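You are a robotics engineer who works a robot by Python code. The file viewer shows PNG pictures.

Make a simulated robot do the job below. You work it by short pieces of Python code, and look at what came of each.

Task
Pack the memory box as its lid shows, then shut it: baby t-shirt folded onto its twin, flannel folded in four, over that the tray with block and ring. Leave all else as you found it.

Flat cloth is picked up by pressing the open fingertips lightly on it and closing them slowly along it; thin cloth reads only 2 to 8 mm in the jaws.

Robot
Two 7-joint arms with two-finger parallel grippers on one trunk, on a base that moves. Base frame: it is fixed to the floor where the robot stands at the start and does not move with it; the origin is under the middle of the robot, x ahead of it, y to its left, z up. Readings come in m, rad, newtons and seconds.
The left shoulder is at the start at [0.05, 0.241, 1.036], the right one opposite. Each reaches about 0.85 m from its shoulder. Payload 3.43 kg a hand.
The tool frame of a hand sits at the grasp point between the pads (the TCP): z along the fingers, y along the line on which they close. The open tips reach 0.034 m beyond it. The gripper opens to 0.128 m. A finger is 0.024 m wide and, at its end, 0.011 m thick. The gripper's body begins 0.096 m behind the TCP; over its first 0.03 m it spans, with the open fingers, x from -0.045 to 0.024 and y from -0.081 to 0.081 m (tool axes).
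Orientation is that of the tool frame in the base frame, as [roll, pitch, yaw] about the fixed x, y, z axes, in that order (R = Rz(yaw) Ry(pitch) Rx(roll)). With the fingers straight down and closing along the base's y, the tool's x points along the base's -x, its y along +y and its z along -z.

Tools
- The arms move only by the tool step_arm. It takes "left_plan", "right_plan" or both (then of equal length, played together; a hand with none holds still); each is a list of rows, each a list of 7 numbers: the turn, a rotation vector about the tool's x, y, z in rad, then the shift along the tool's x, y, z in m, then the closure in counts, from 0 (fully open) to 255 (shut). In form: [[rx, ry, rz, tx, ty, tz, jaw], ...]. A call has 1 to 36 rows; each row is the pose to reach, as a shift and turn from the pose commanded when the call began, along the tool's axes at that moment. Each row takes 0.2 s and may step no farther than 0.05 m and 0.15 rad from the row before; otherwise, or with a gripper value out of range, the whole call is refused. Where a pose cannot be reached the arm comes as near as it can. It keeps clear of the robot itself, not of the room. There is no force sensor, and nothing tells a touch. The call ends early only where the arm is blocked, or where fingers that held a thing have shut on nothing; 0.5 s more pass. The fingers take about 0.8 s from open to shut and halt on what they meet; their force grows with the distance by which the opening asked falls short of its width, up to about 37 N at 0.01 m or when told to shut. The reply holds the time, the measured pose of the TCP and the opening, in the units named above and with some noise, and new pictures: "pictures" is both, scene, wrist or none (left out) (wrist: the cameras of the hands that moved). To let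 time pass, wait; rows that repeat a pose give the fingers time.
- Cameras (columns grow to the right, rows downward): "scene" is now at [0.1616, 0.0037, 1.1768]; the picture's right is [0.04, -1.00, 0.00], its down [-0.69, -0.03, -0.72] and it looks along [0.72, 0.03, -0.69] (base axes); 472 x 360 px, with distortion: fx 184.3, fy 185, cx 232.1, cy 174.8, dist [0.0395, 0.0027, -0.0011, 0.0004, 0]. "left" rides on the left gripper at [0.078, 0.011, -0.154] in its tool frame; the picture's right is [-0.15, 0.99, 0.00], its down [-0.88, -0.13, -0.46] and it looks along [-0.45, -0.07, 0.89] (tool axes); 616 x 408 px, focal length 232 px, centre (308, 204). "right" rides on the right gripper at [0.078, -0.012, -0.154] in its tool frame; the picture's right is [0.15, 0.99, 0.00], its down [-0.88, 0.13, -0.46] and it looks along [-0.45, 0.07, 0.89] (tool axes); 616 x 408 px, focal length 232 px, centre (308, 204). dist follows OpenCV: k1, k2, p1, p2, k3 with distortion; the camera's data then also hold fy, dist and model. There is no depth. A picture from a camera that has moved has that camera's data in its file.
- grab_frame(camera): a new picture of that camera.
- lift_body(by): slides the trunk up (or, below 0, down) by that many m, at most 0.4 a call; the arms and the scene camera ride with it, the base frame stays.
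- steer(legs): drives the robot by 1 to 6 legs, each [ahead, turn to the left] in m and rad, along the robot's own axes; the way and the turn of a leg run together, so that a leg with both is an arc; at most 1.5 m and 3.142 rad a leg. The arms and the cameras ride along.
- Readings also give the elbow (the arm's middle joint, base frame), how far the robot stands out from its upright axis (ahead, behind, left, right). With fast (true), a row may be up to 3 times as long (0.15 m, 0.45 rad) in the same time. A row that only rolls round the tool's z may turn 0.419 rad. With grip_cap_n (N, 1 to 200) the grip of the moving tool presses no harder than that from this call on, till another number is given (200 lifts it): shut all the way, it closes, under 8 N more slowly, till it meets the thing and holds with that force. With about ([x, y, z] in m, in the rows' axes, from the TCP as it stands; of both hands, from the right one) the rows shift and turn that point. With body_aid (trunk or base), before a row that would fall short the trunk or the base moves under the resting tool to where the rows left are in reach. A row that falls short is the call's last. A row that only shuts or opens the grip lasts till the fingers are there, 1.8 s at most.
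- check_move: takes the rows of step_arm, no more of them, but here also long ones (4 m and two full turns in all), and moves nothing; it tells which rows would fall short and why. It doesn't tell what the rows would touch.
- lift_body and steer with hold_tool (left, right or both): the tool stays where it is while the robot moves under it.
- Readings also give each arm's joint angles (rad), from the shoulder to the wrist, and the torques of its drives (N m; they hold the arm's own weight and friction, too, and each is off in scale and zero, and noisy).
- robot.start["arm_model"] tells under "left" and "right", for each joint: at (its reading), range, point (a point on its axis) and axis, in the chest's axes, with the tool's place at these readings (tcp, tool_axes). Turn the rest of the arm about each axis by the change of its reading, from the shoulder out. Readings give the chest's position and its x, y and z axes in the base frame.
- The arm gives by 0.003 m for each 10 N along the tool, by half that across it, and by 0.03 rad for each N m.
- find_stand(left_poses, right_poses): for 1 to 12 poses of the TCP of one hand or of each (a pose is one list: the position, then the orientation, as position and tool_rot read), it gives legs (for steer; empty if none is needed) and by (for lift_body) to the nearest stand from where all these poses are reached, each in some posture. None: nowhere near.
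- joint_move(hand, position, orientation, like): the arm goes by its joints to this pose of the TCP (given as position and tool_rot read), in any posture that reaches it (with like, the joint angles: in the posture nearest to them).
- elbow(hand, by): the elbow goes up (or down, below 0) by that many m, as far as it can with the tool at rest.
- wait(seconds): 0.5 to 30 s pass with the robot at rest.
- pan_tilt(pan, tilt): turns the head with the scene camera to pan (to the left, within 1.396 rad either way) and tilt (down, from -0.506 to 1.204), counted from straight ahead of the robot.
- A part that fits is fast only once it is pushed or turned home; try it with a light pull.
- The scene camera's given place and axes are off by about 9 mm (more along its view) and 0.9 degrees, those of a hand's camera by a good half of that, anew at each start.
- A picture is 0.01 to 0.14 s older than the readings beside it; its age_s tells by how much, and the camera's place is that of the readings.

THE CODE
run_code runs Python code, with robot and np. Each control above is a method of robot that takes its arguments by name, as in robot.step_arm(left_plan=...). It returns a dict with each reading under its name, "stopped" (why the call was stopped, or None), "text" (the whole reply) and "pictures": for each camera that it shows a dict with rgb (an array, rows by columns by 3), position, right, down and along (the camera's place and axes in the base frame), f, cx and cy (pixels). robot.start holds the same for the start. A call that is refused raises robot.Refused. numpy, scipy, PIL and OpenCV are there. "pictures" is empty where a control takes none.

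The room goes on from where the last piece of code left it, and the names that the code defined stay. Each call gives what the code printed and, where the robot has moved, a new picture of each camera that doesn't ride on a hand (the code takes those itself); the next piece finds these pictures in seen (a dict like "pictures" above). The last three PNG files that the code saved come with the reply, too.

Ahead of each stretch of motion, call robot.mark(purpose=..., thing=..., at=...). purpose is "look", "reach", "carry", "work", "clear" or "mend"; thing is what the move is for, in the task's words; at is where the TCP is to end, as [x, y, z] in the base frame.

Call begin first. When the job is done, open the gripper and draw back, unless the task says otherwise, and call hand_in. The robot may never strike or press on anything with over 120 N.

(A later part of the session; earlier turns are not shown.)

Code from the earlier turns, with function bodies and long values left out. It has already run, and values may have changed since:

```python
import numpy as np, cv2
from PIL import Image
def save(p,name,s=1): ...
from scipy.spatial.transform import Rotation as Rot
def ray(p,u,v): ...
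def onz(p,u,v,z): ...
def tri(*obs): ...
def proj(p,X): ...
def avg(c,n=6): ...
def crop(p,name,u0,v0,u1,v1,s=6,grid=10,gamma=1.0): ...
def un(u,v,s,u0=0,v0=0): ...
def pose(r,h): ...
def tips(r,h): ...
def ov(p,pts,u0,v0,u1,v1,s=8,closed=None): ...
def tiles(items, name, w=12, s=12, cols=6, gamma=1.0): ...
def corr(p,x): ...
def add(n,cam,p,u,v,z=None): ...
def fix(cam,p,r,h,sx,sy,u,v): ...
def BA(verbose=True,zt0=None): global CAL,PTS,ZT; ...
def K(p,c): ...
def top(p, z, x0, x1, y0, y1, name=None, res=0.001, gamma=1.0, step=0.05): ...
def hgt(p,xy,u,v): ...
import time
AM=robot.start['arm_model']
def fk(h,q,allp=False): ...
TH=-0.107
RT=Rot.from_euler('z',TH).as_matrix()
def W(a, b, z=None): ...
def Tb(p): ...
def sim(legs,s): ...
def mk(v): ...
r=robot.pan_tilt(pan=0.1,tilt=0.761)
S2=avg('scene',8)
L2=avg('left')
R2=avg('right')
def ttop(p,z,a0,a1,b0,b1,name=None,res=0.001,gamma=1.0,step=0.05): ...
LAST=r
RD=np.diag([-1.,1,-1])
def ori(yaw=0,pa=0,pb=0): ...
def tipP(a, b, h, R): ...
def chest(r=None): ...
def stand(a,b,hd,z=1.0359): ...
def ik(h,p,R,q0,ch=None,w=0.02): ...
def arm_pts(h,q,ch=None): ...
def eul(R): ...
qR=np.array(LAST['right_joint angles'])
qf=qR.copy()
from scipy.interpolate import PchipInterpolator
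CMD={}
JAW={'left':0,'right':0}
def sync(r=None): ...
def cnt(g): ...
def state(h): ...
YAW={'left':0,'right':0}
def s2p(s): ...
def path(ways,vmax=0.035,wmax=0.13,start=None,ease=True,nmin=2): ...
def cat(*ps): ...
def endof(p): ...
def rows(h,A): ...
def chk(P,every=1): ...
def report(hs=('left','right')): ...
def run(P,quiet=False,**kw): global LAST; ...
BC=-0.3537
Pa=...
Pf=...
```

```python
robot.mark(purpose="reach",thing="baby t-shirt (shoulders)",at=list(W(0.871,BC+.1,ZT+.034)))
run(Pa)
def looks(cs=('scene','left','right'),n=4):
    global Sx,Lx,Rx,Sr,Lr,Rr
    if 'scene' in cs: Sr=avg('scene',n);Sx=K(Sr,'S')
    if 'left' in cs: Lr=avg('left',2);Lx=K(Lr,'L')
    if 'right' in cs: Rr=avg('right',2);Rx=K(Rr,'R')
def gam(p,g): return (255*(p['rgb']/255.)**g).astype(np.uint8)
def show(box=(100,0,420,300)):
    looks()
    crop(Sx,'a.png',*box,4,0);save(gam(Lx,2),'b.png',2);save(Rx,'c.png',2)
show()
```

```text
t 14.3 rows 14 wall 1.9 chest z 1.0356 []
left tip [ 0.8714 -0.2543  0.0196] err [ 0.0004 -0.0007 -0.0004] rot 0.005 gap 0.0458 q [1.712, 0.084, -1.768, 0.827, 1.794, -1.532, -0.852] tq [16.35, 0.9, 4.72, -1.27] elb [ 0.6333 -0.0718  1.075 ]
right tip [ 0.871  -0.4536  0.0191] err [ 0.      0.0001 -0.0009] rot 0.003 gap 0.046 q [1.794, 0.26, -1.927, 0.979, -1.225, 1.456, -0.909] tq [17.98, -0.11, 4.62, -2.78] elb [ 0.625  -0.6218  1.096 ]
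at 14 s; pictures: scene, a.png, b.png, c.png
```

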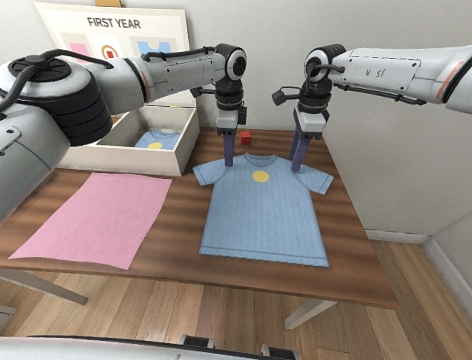

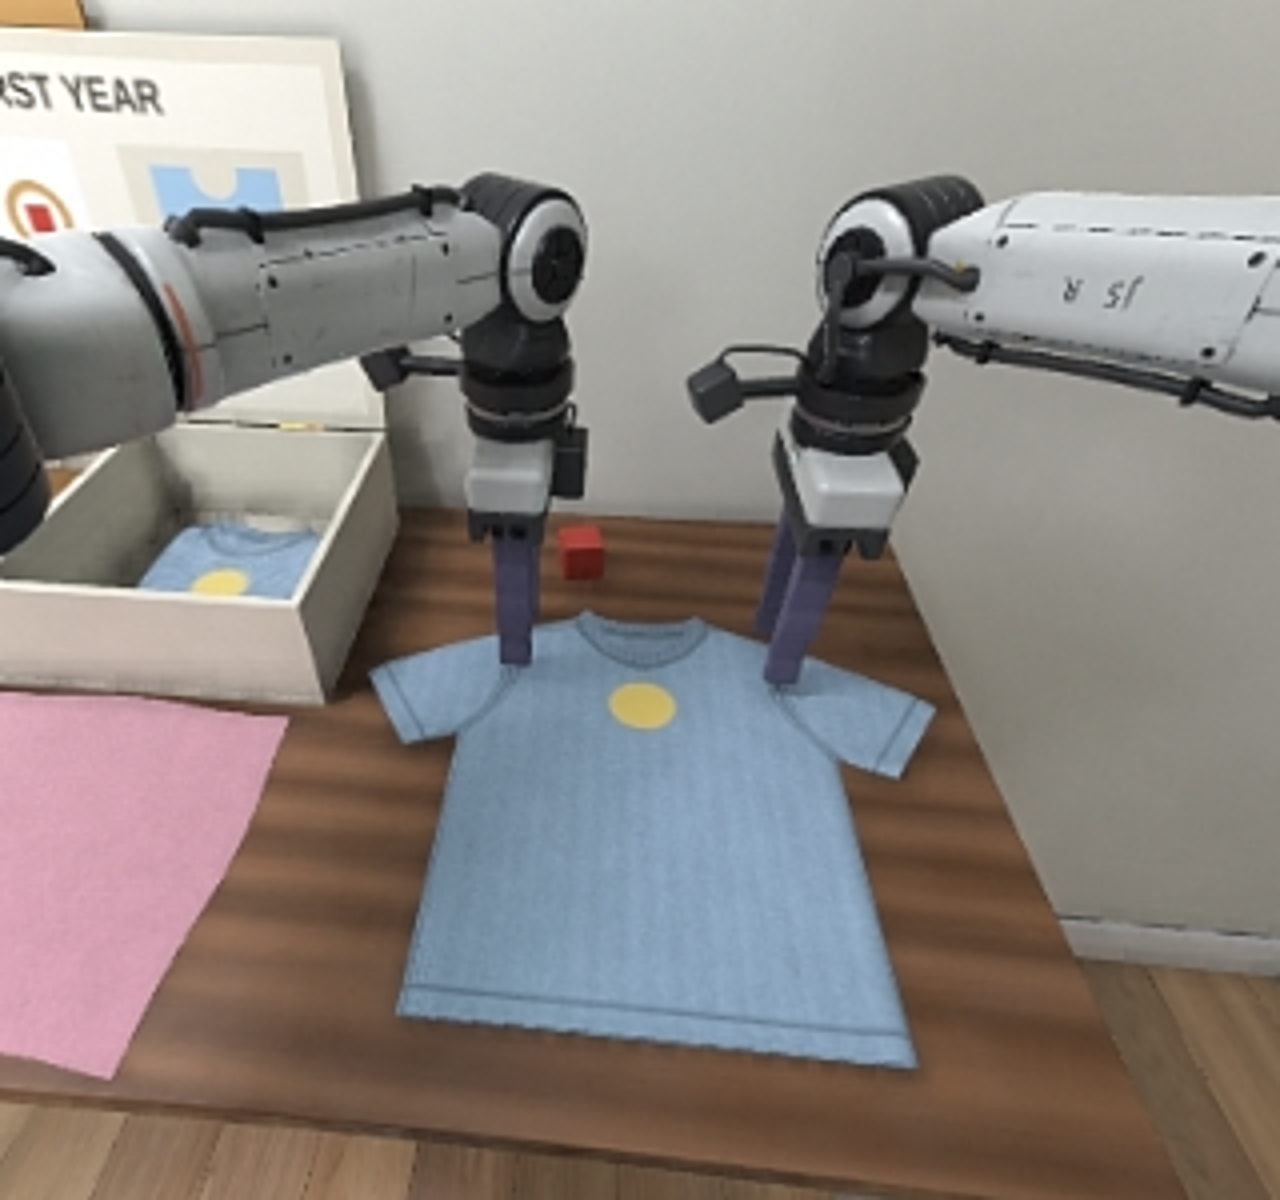

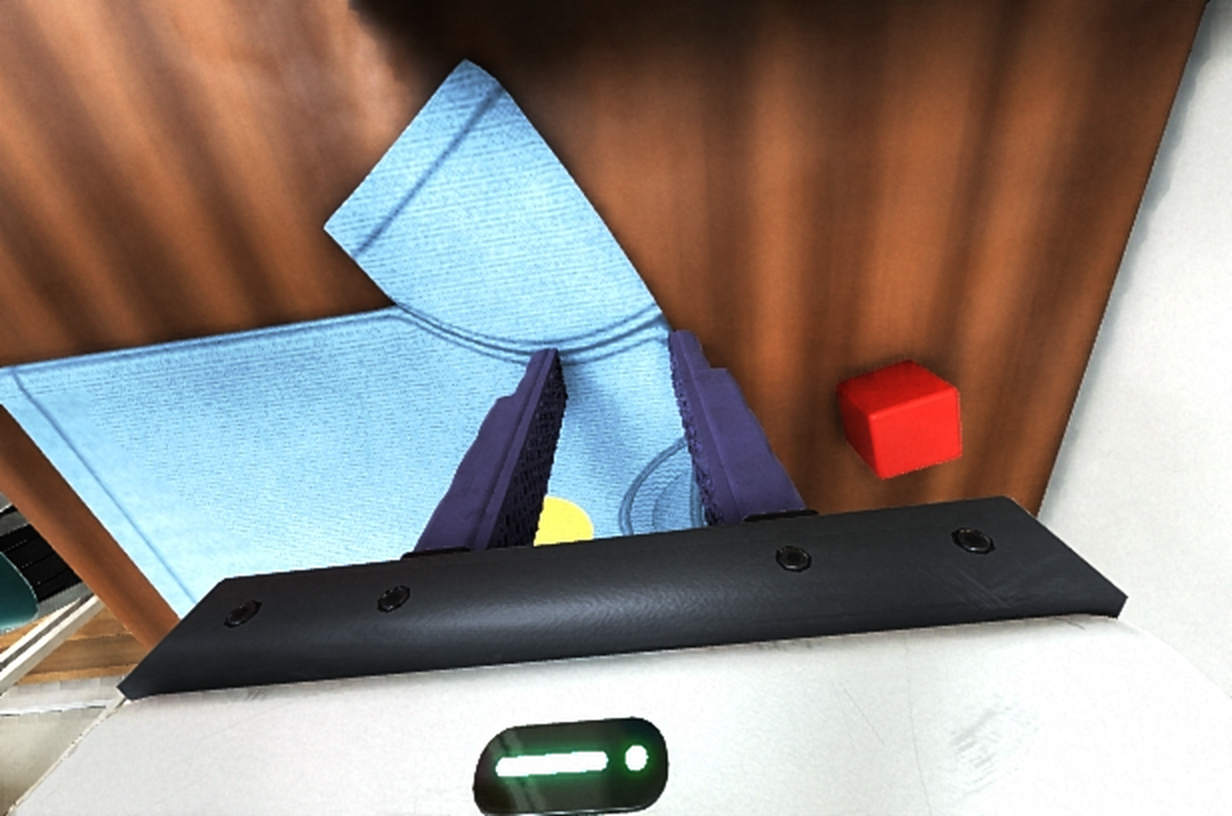

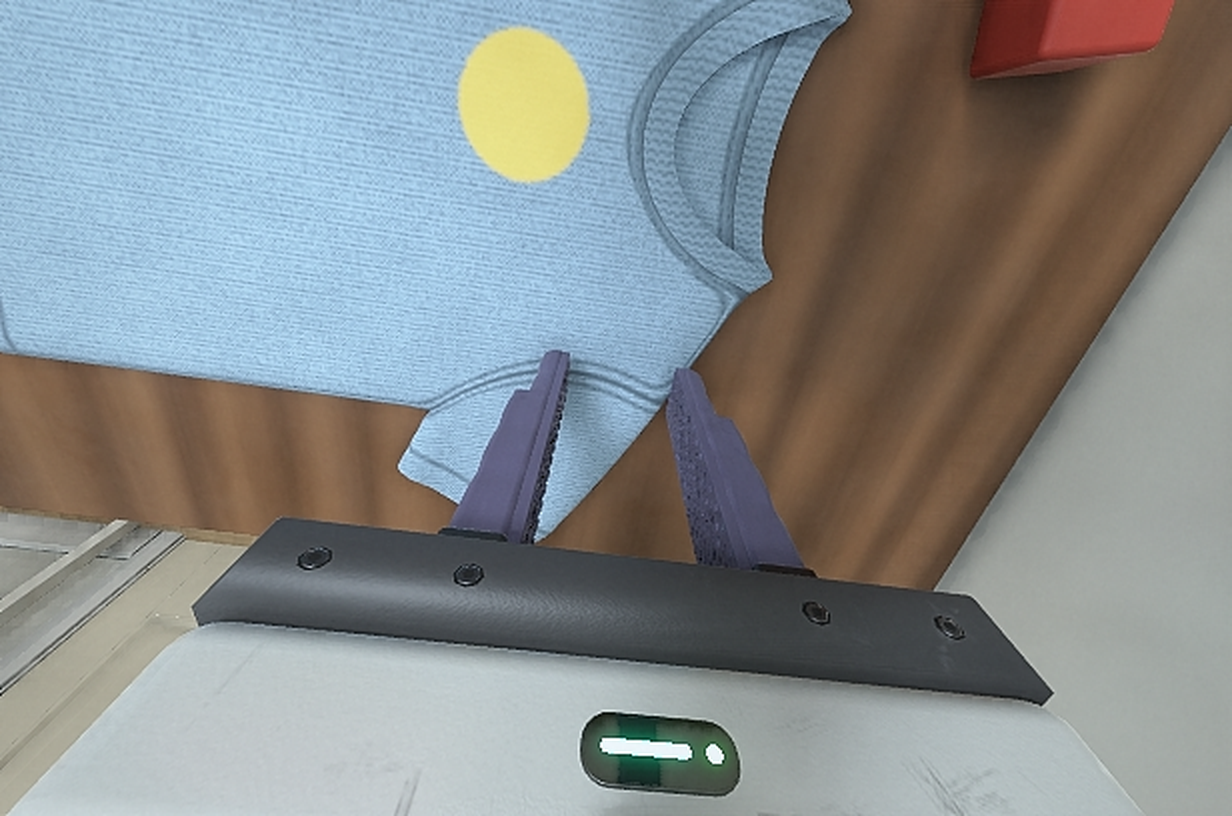

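```python
L3,R3,S3=Lr,Rr,Sr
def foot(im,h,a1,b1,res,s=None):
    if s is None:
        T=Tb(tips(LAST,h))
    else:
        p,R=s2p(s);g=s[6]/2
        T=Tb(np.array([p+R@np.array([x,k*y,0.034]) for k in(-1,1) for x,y in((.012,g),(.012,g+.011),(-.012,g+.011),(-.012,g))]))
    q=np.stack([(b1-T[:,1])/res,(a1-T[:,0])/res],1).round().astype(np.int32)
    cv2.polylines(im,[q[:4],q[4:]],True,(255,0,255),1);return im
a=ttop(Lx,ZT+.003,0.74,1.06,-0.42,-0.12,None,0.0005,2);foot(a,'left',1.06,-0.12,.0005)
b=ttop(Rx,ZT+.003,0.74,1.06,-0.58,-0.26,None,0.0005);foot(b,'right',1.06,-0.26,.0005)
Image.fromarray(np.hstack([a,b])).save('a.png')
for n,c,p,u,v in [('slL_tip','L',L3,232.5,29),('slL_low','L',L3,161.5,114),('hem_l','L',L3,-100,0)][:2]: print(n,proj(K(p,c),PTS[n]),u,v)
crop(L3,'b.png',405,165,495,250,10,10,1.5)
```

```text
slL_tip [[230.0225  28.5272]] 232.5 29
slL_low [[159.1171 113.7137]] 161.5 114
at 14 s; pictures: a.png, b.png
```

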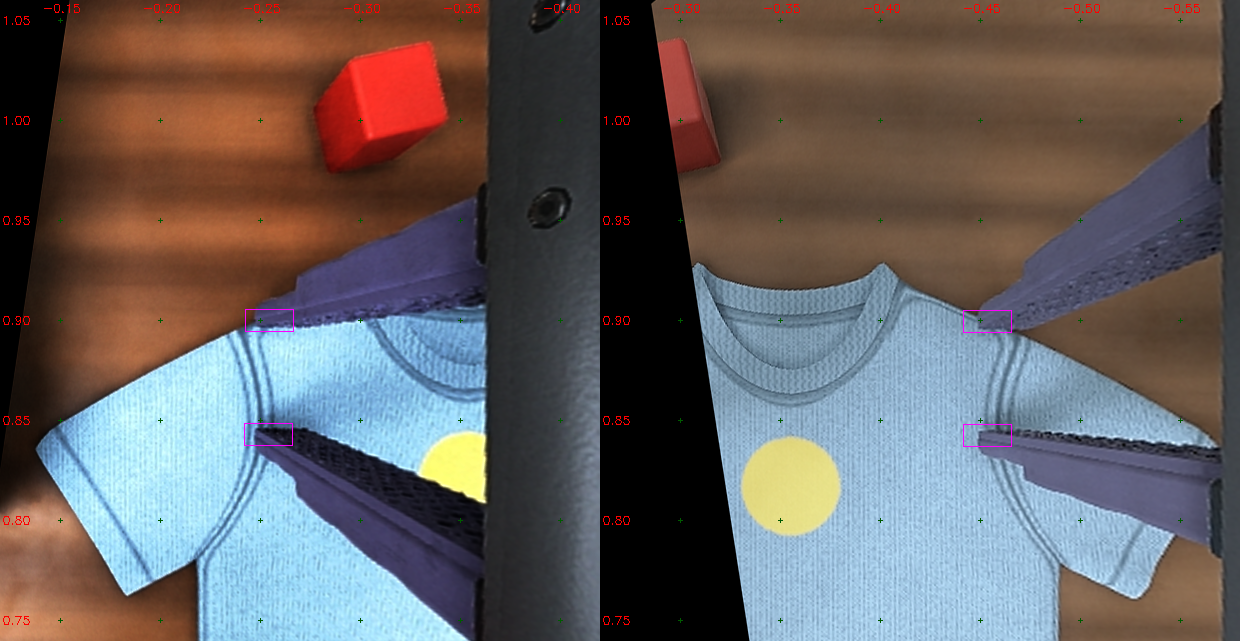

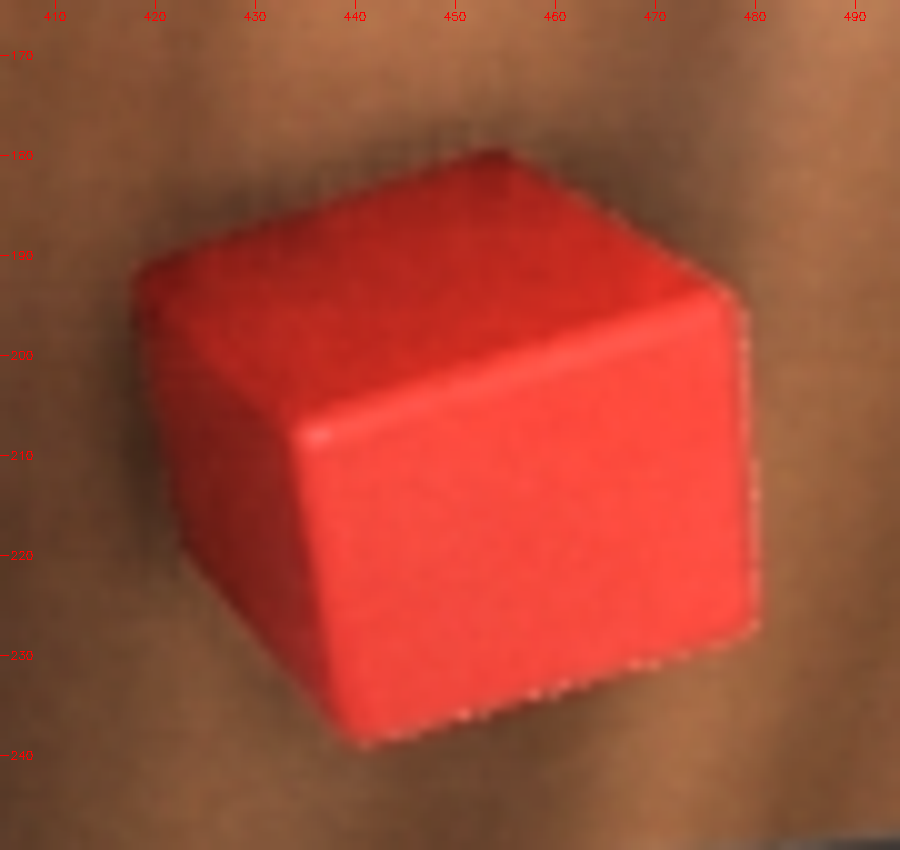

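```python
P=path({'left':[(0.868,BC+.10,0.0005,-90,0,0)],'right':[(0.868,BC-.10,0.001,-90,0,0)]},vmax=.008)
run(P)
show()
```

```text
t 16.1 rows 5 wall 14.3 chest z 1.0356 []
left tip [ 0.8679 -0.2542  0.004 ] err [-0.0002 -0.0005  0.0035] rot 0.004 gap 0.0451 q [1.686, 0.103, -1.766, 0.864, 1.777, -1.503, -0.831] tq [12.39, -0.21, 3.14, -0.59] elb [ 0.6336 -0.0657  1.0669]
right tip [ 0.8678 -0.4534  0.0038] err [-0.0002  0.0002  0.0028] rot 0.003 gap 0.0451 q [1.773, 0.272, -1.932, 1.009, -1.239, 1.422, -0.894] tq [14.23, -0.6, 3.55, -2.26] elb [ 0.6254 -0.6258  1.09  ]
at 16 s; pictures: scene, a.png, b.png, c.png
```

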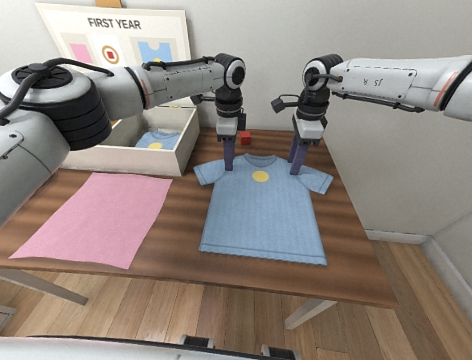

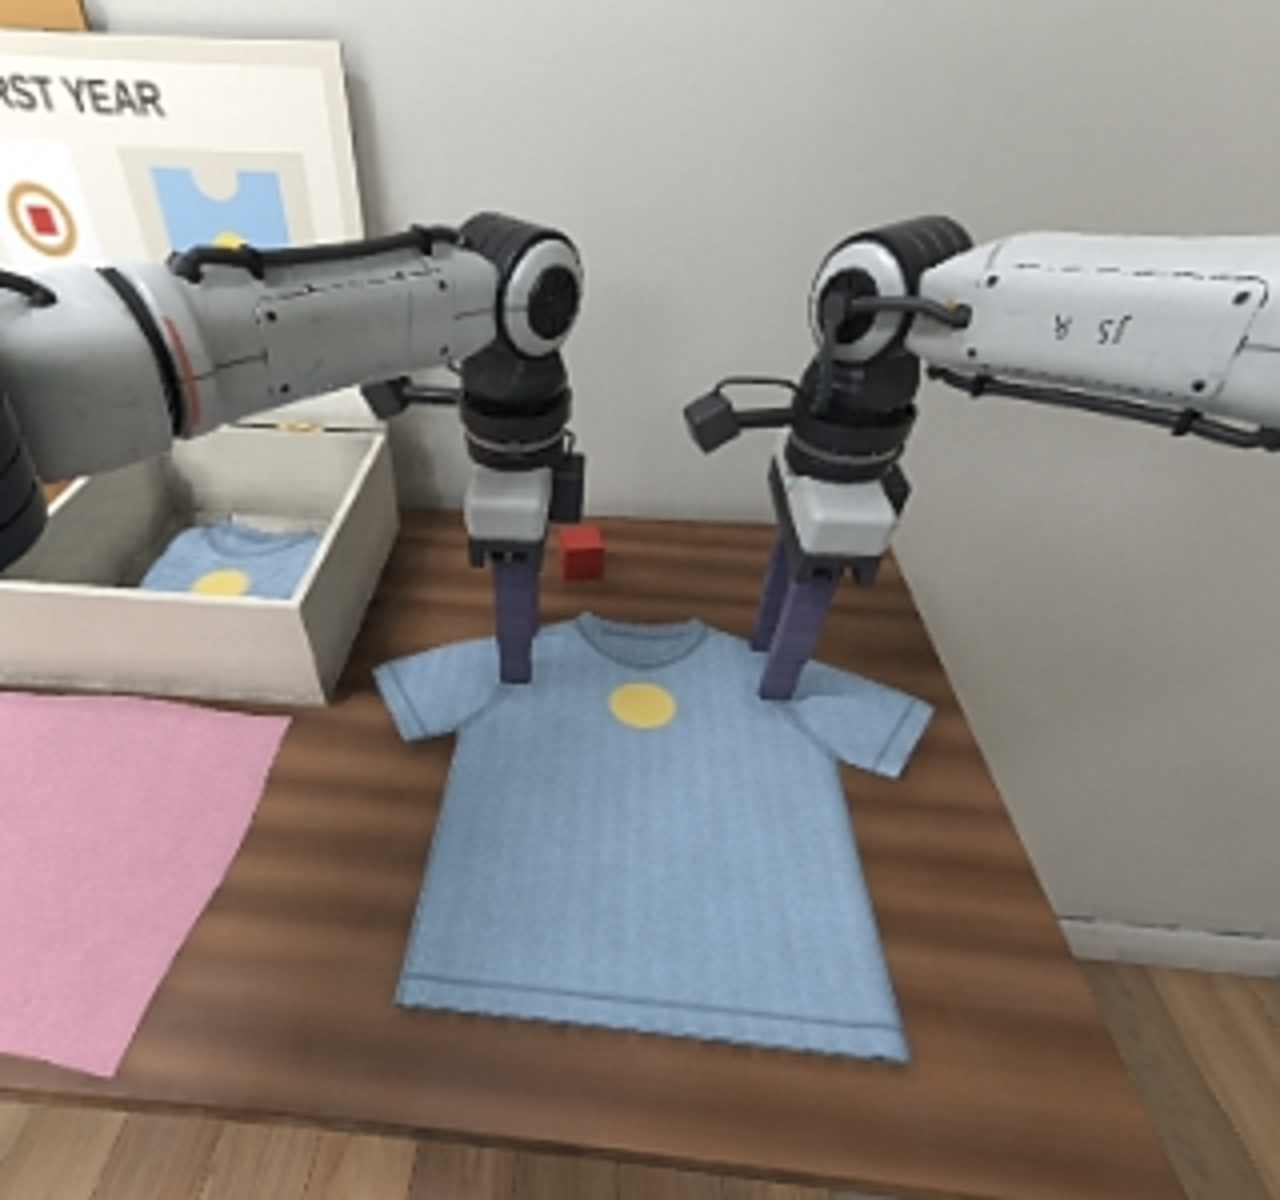

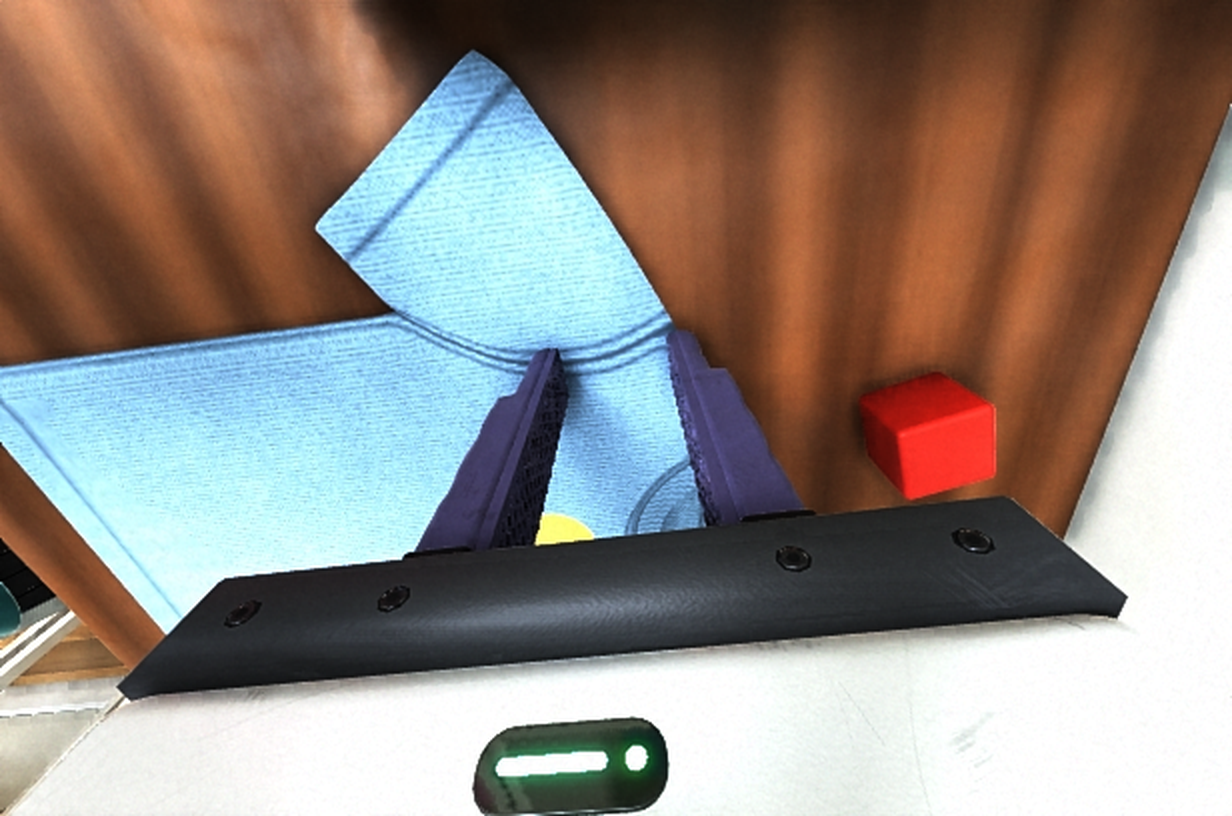

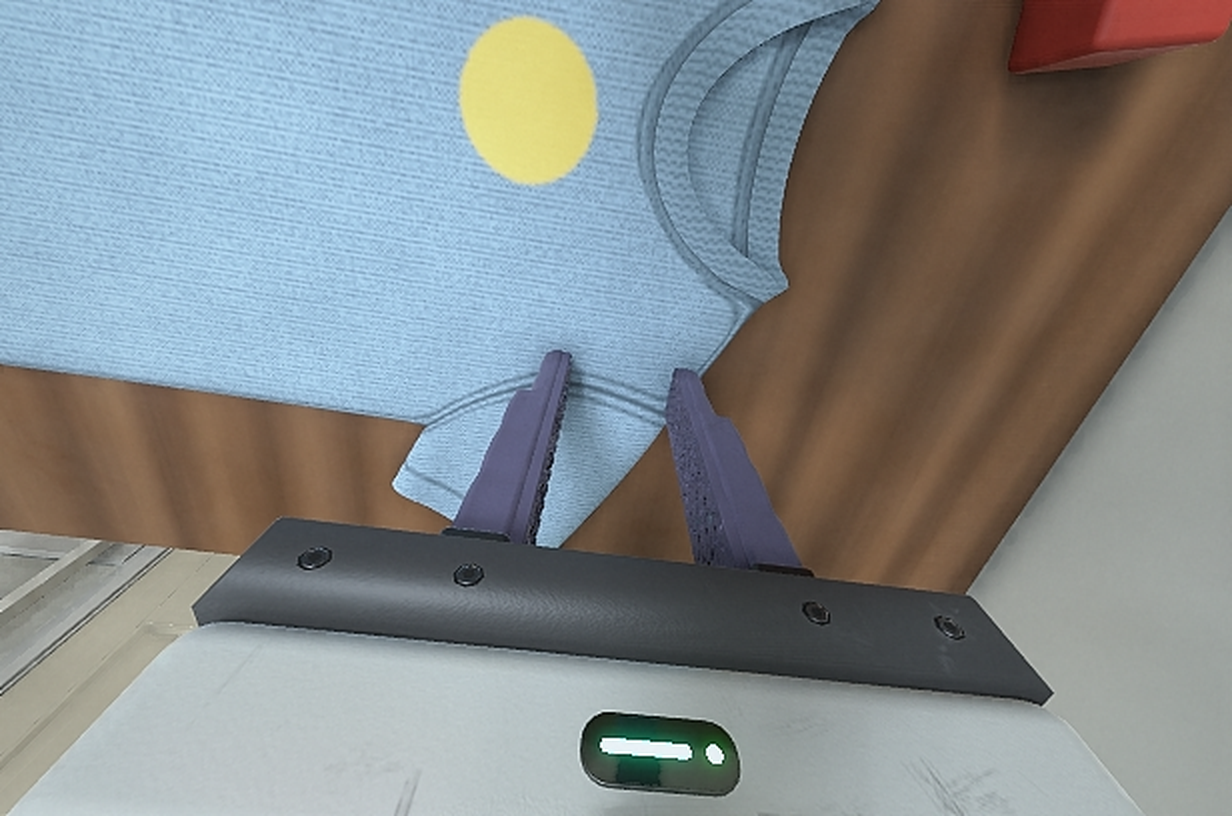

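```python
def closing(hs,step=0.006,hold=0):
    P={}
    g0=max(0.128*(1-JAW[h]/255) for h in hs);n=max(1,int(round((g0-0.014)/step)))
    for h in hs:
        s=state(h);g=0.128*(1-JAW[h]/255)
        P[h]=np.array([np.r_[s,x] for x in list(np.linspace(g,0.014,n+1)[1:])+[0.0]*(1+hold)])
    return P
robot.mark(purpose="work",thing="baby t-shirt: pinch the shoulders",at=list(CMD['left'][0]))
run(closing(('left','right')))
show()
```

```text
t 24.4 rows 6 wall 96.7 chest z 1.0356 []
left tip [ 0.8676 -0.2545  0.0041] err [-0.0006 -0.0008  0.0036] rot 0.004 gap 0.0046 q [1.684, 0.103, -1.765, 0.867, 1.773, -1.504, -0.827] tq [12.27, 0.91, 2.99, -0.69] elb [ 0.6336 -0.0657  1.0669]
right tip [ 0.8677 -0.4531  0.0043] err [-0.0005  0.0004  0.0033] rot 0.007 gap 0.0037 q [1.775, 0.278, -1.93, 1.019, -1.241, 1.417, -0.887] tq [14.46, 0.06, 3.39, -2.78] elb [ 0.6246 -0.6279  1.09  ]
at 24 s; pictures: scene, a.png, b.png, c.png
```

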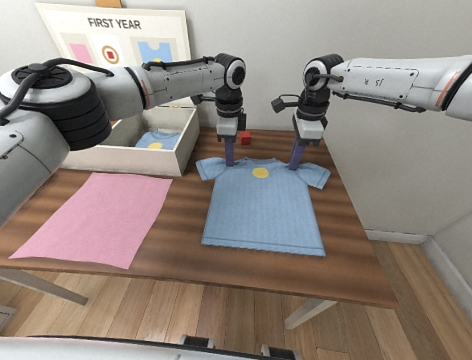

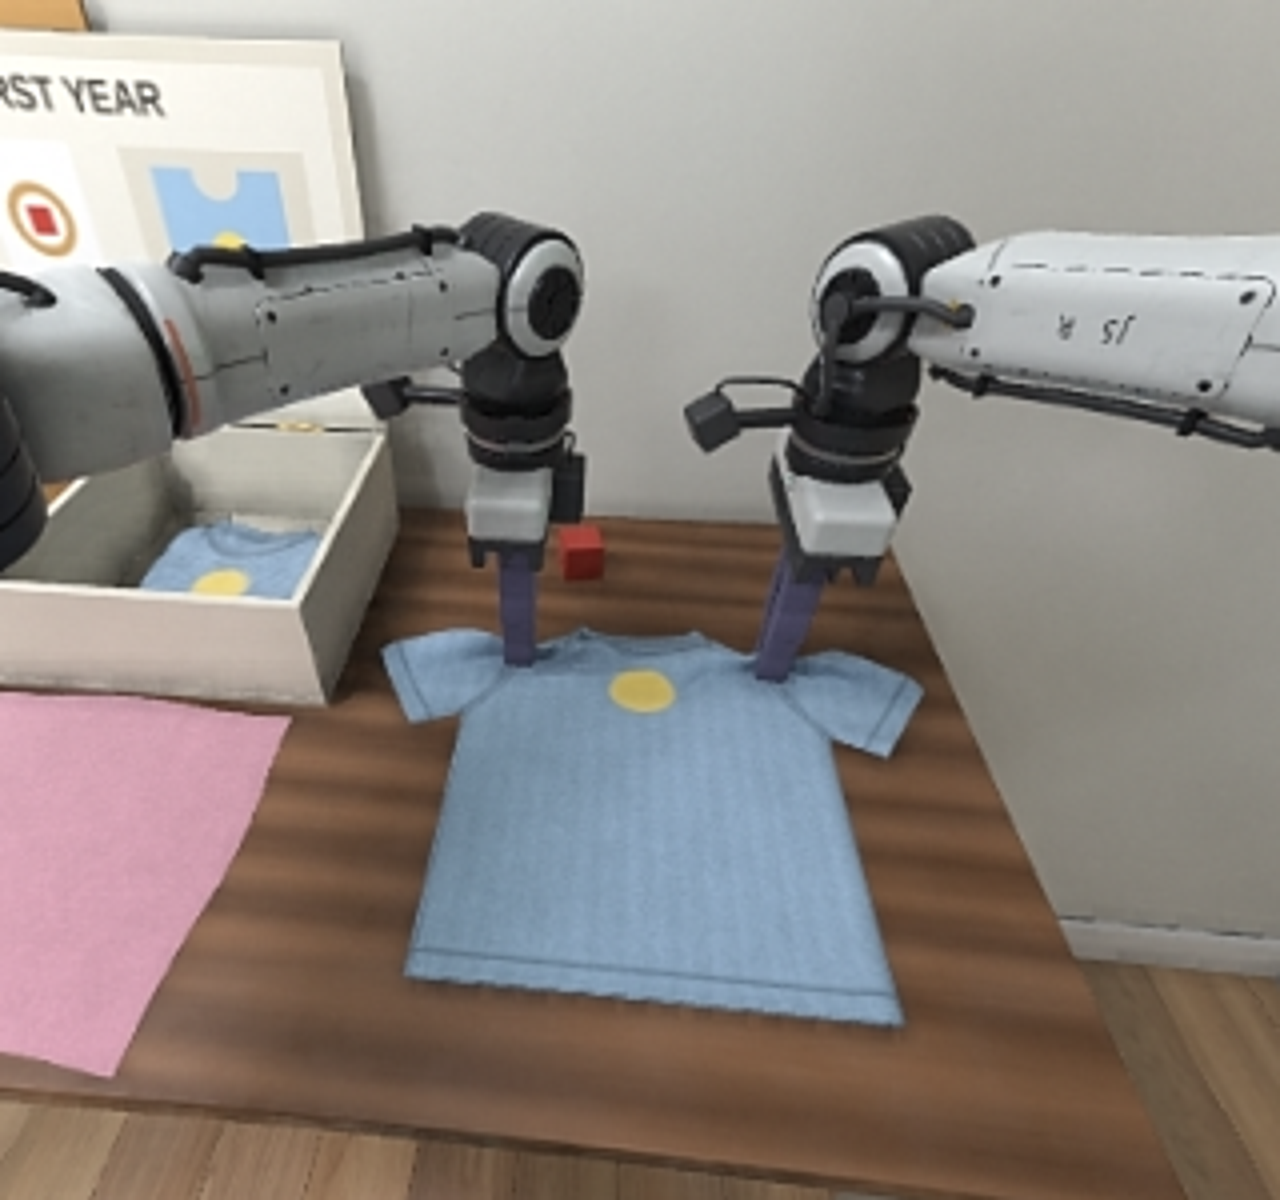

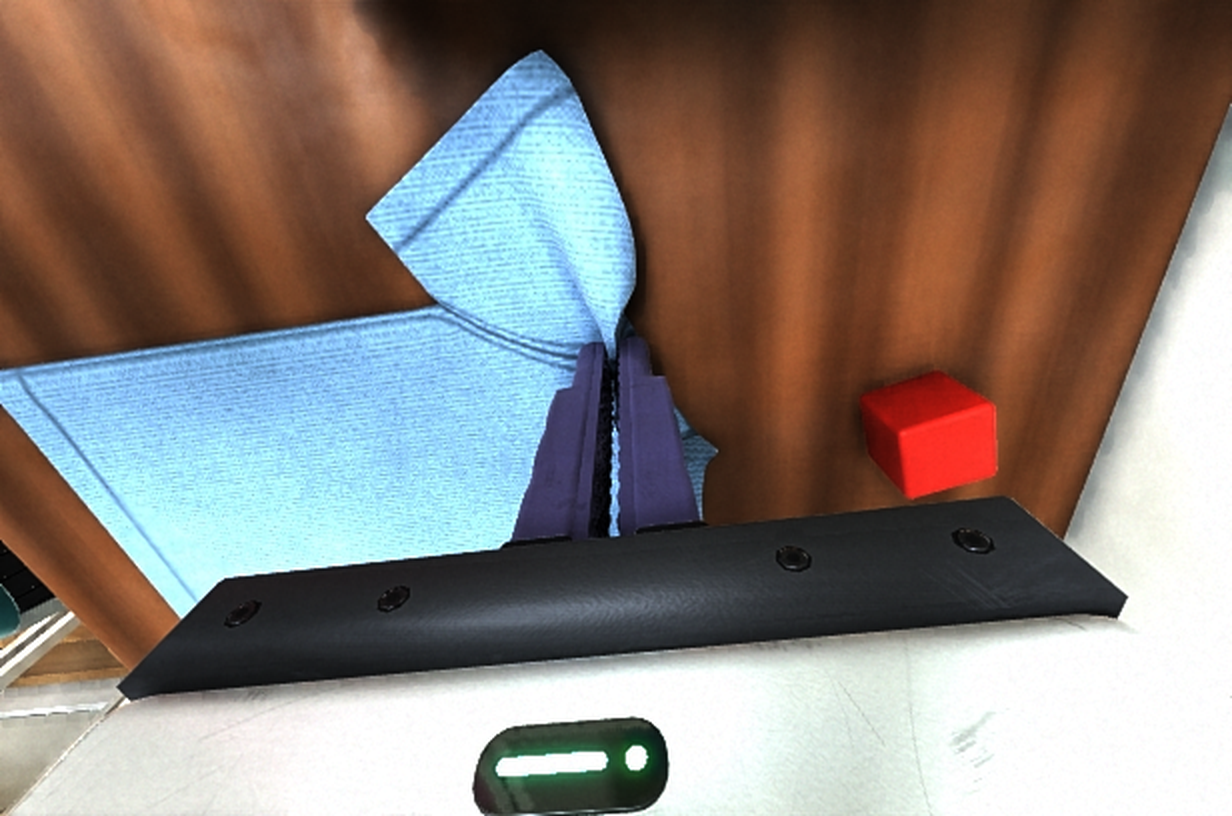

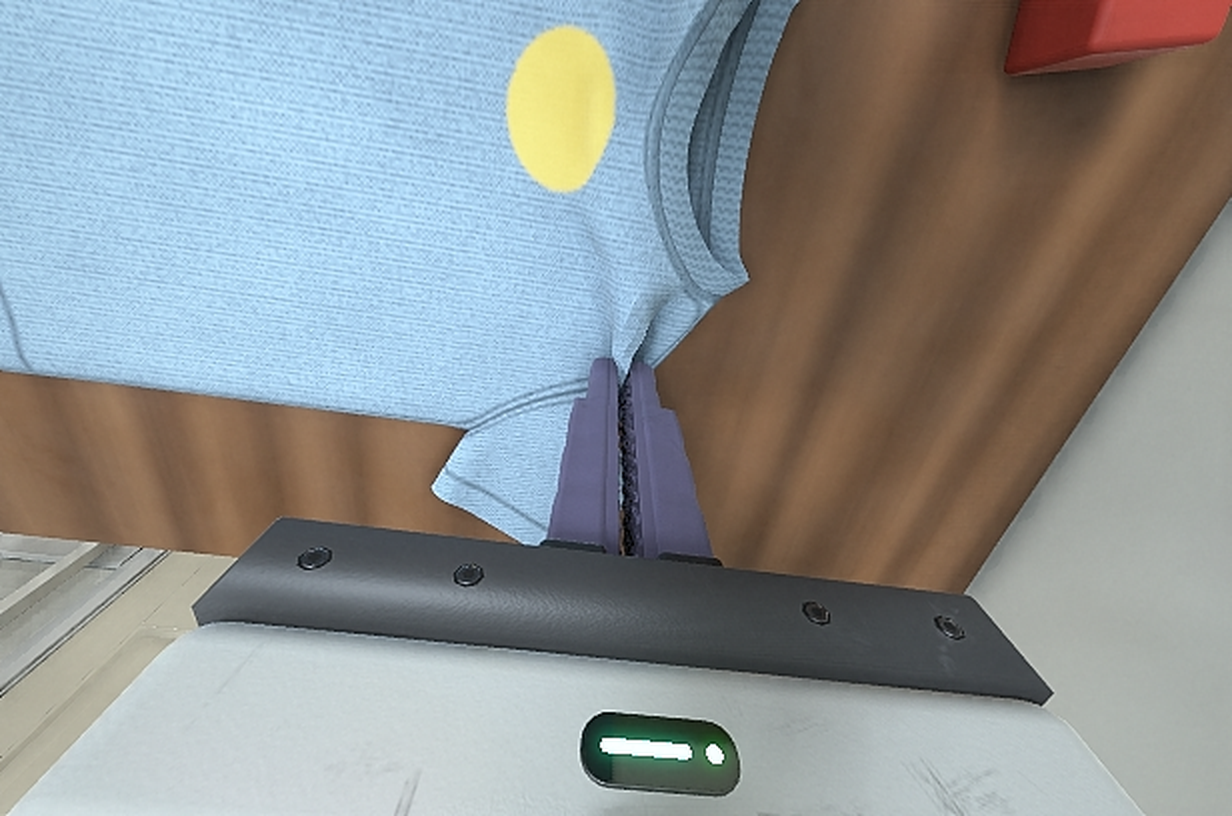

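```python
robot.mark(purpose="work",thing="baby t-shirt: turn it face down",at=list(W(0.915,BC+.1,ZT+.33)))
P=path({h:[(0.872,BC+s*.1,0.04,-90,2,0),(0.89,BC+s*.101,0.16,-90,12,0),(0.925,BC+s*.101,0.295,-90,27,0)] for h,s in(('left',1),('right',-1))},vmax=.03)
chk(P,2);run(P)
show((100,0,420,300))
```

```text
every row is in reach
t 27.2 rows 12 wall 32.3 chest z 1.0353 []
left tip [ 0.925  -0.2535  0.2952] err [ 0.     -0.0008  0.0002] rot 0.003 gap 0.0044 q [2.133, 0.072, -1.656, 0.775, 1.691, -1.581, -0.876] tq [13.76, 2.36, 3.56, -2.12] elb [ 0.5885 -0.0766  1.199 ]
right tip [ 0.9244 -0.4548  0.2948] err [-0.0006 -0.0001 -0.0002] rot 0.001 gap 0.0037 q [2.227, 0.26, -1.85, 0.948, -1.293, 1.491, -0.918] tq [15.73, 0.56, 3.93, -3.87] elb [ 0.5706 -0.6216  1.217 ]
at 27 s; pictures: scene, a.png, b.png, c.png
```

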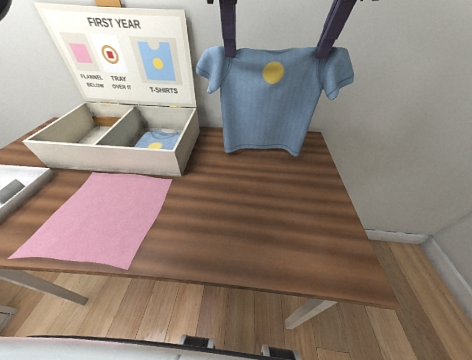

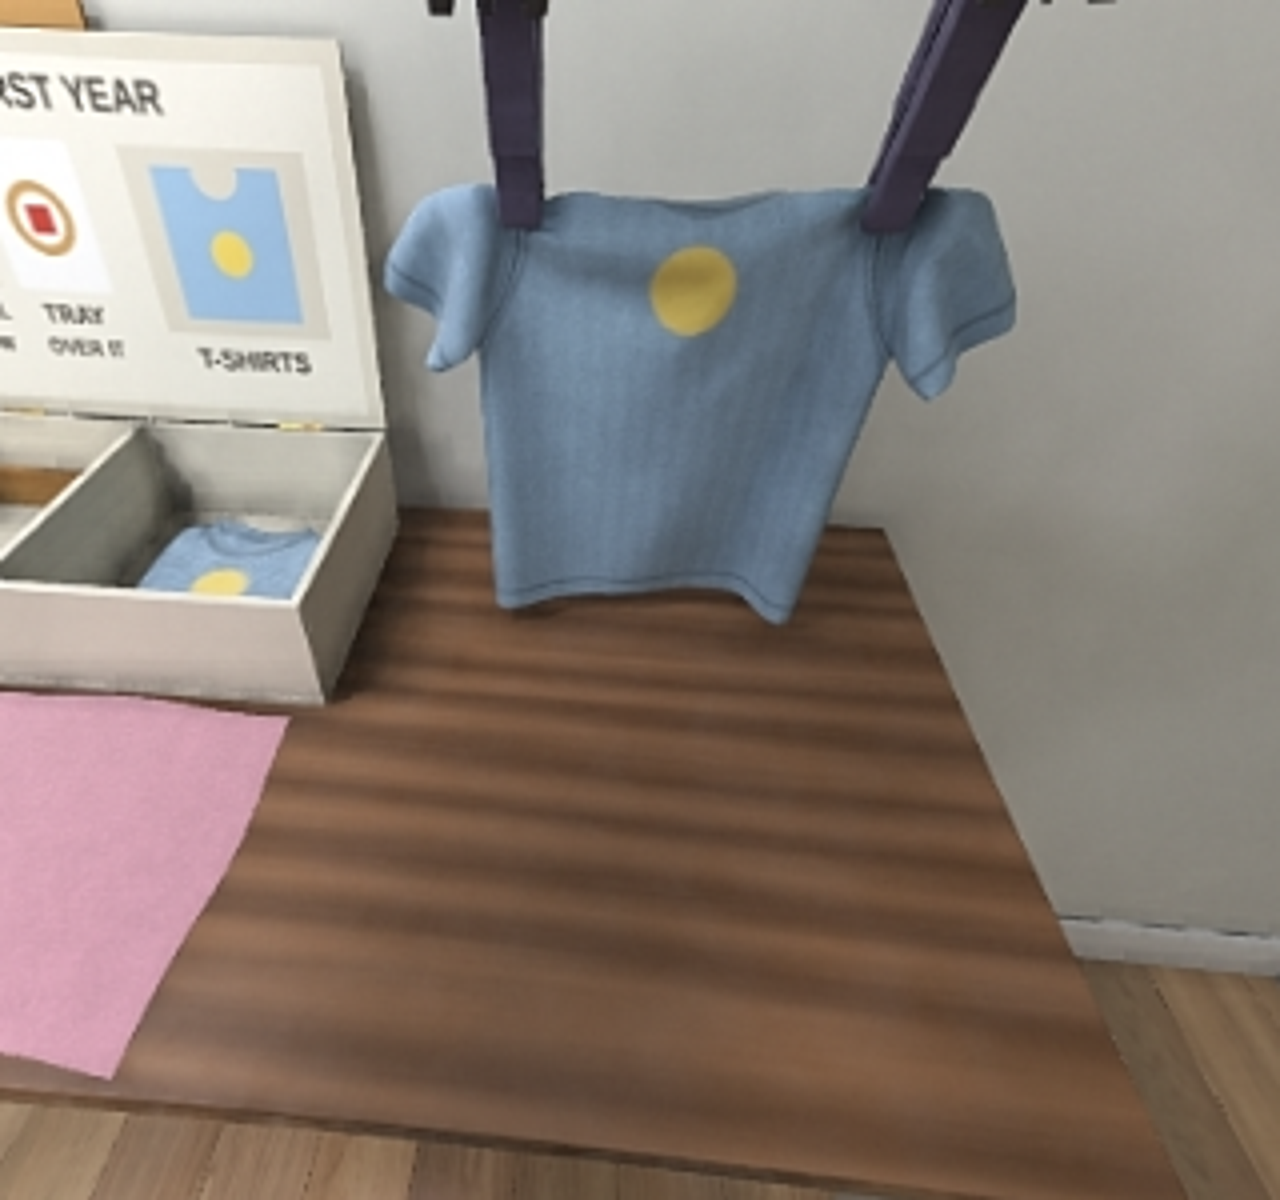

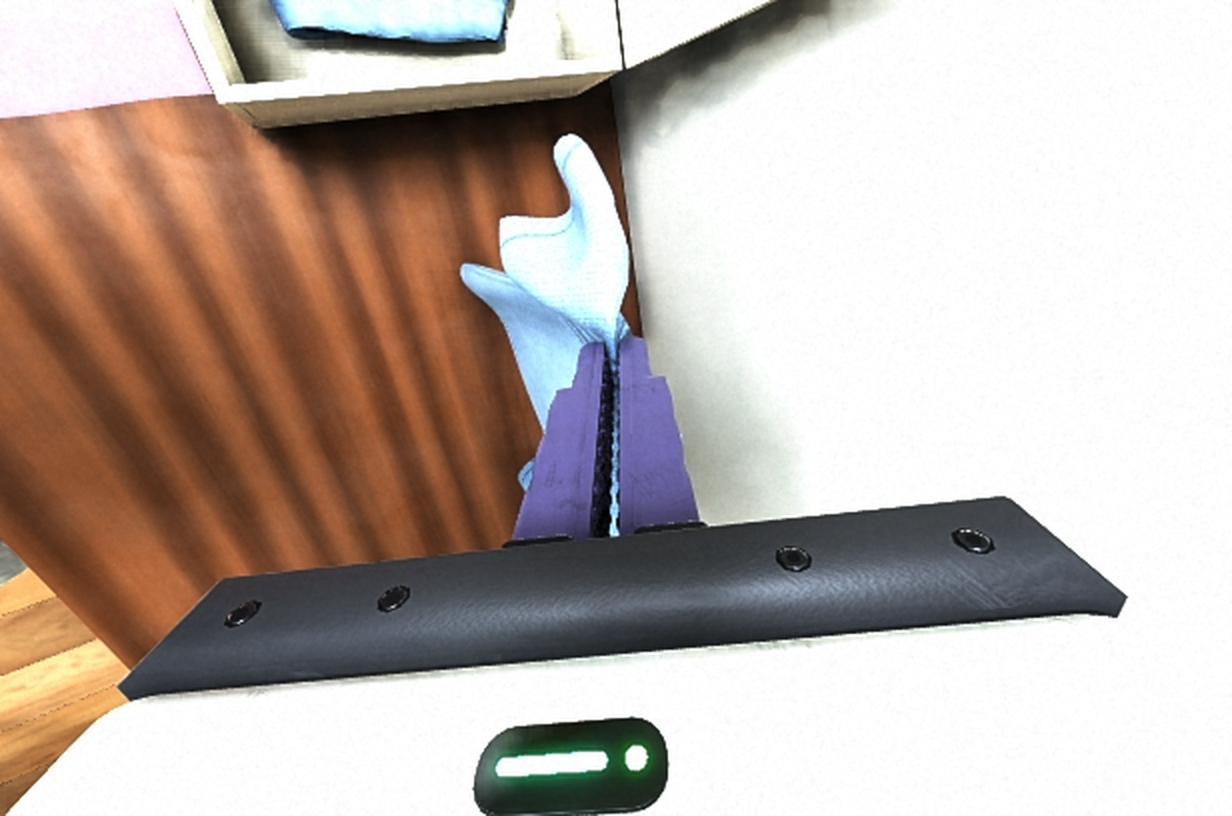

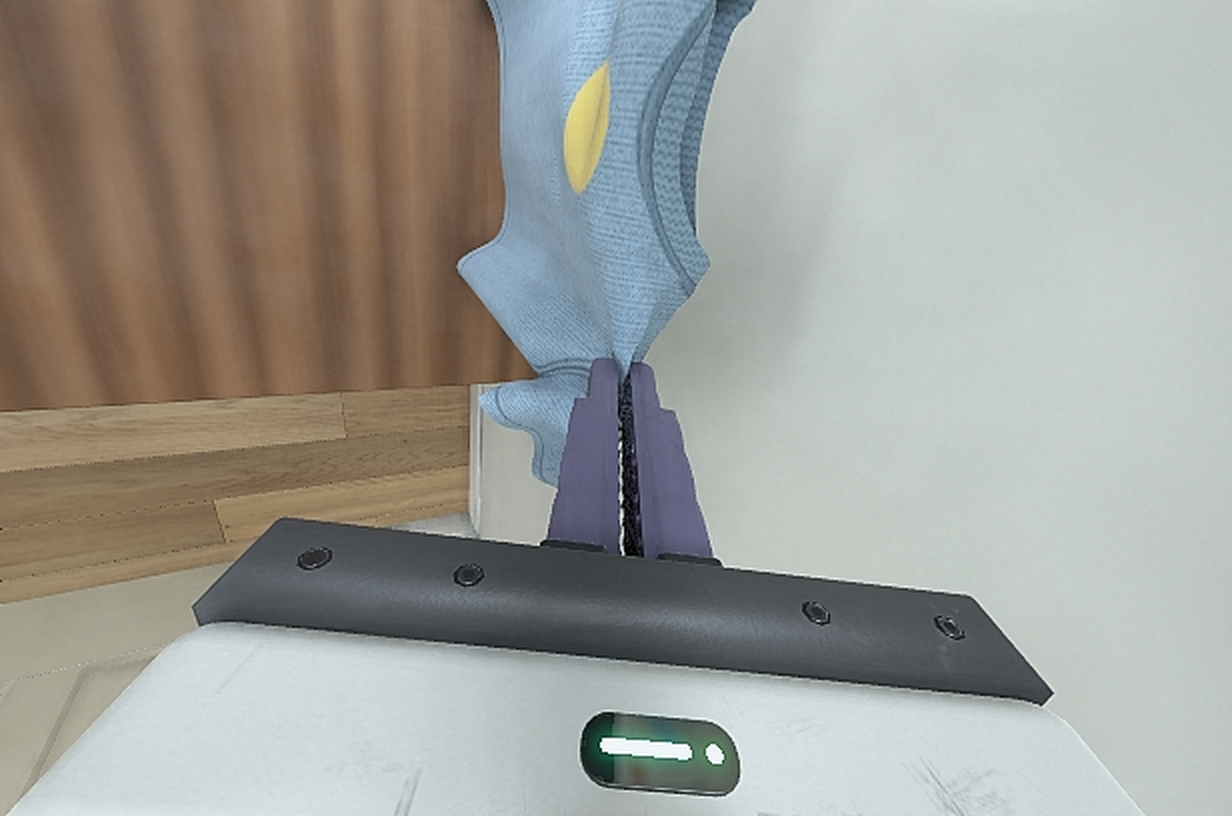

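```python
def T3(*o):
    x,e=tri(*o);t=Tb(x);t[2]-=ZT;return t,e
looks()
print(T3((Sx,227,152),(Lx,231,134)),T3((Sx,294.5,155.7),(Rx,229,133)))
crop(Sx,'a.png',190,100,330,180,8,10)
```

```text
(array([ 0.9149, -0.2392,  0.0105]), array([0.002, 0.002])) (array([ 0.9038, -0.4637,  0.0208]), array([0.0013, 0.0013]))
at 29 s; pictures: a.png
```

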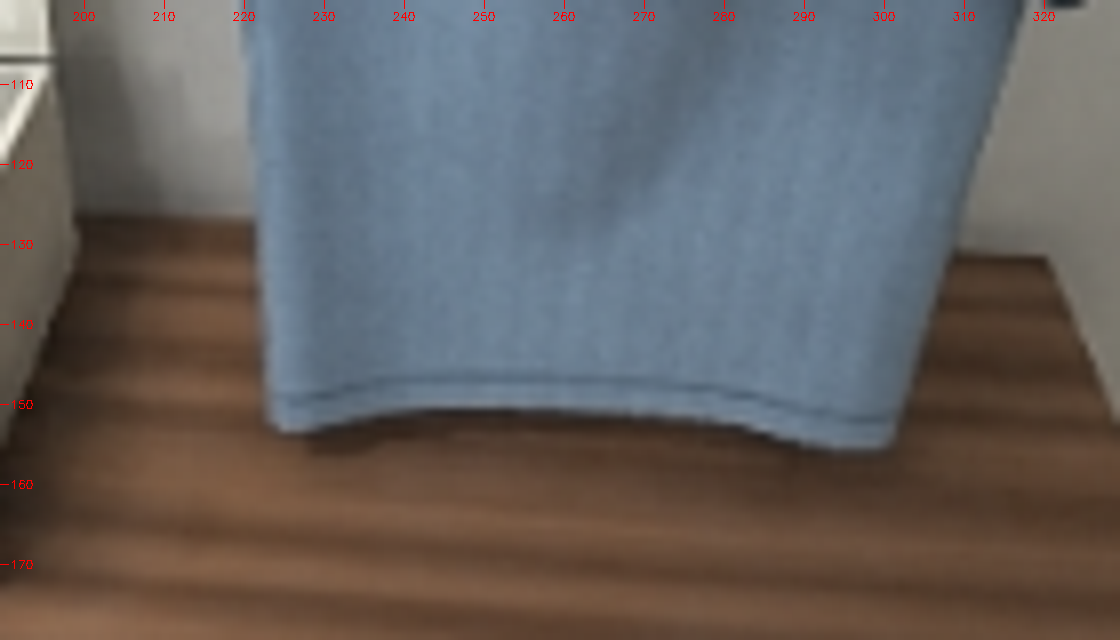

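```python
def lay(t): return path({h:[(0.885,BC+s*.101,0.265,-90,27,0),(0.80,BC+s*.101,0.185,-90,27,0),(0.69,BC+s*.101,0.075,-90,t,0),(0.635,BC+s*.101,0.022,-90,t,0),(0.612,BC+s*.101,0.012,-90,t,0)] for h,s in(('left',1),('right',-1))},vmax=.025)
for t in(30,25,20,12):
    P=lay(t)
    if chk(P).startswith('every'):break
print(t)
robot.mark(purpose="work",thing="baby t-shirt: lay it face down",at=list(s2p(P['left'][-1])[0]))
run(P)
show((100,60,420,340))
```

```text
right hand would fall short: row 17, 18, 19 (row 17: joint 4 at its end (1 is at the shoulder); short by 0.026 m and 0.0 rad; the last pose is in reach with the trunk moved by -0.15 m; with body_aid the robot looks for a place from which the rows are in reach)
right hand would fall short: row 18, 19 (row 18: joint 4 at its end (1 is at the shoulder); short by 0.021 m and 0.0 rad; the last pose is in reach with the trunk moved by 0.1 m; with body_aid the robot looks for a place from which the rows are in reach)
right hand would fall short: row 19 (row 19: joint 4 at its end (1 is at the shoulder); short by 0.007 m and 0.0 rad; the last pose is in reach with the trunk moved by -0.05 m; with body_aid the robot looks for a place from which the rows are in reach)
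every row is in reach
12
t 33.7 rows 19 wall 42.4 chest z 1.0368 []
left tip [ 0.6117 -0.2529  0.0118] err [-0.0004 -0.0001 -0.0003] rot 0.004 gap 0.0046 q [1.946, 0.433, -1.838, 2.29, 1.552, -1.321, 0.267] tq [9.21, -0.19, 4.44, -0.85] elb [0.5958 0.0338 1.138 ]
right tip [ 0.6122 -0.4546  0.0123] err [0.0002 0.0001 0.0002] rot 0.003 gap 0.0037 q [2.136, 0.644, -2.053, 2.416, -1.571, 1.19, 0.134] tq [8.98, -2.0, 4.26, -2.45] elb [ 0.5494 -0.7325  1.168 ]
at 34 s; pictures: scene, a.png, b.png, c.png
```

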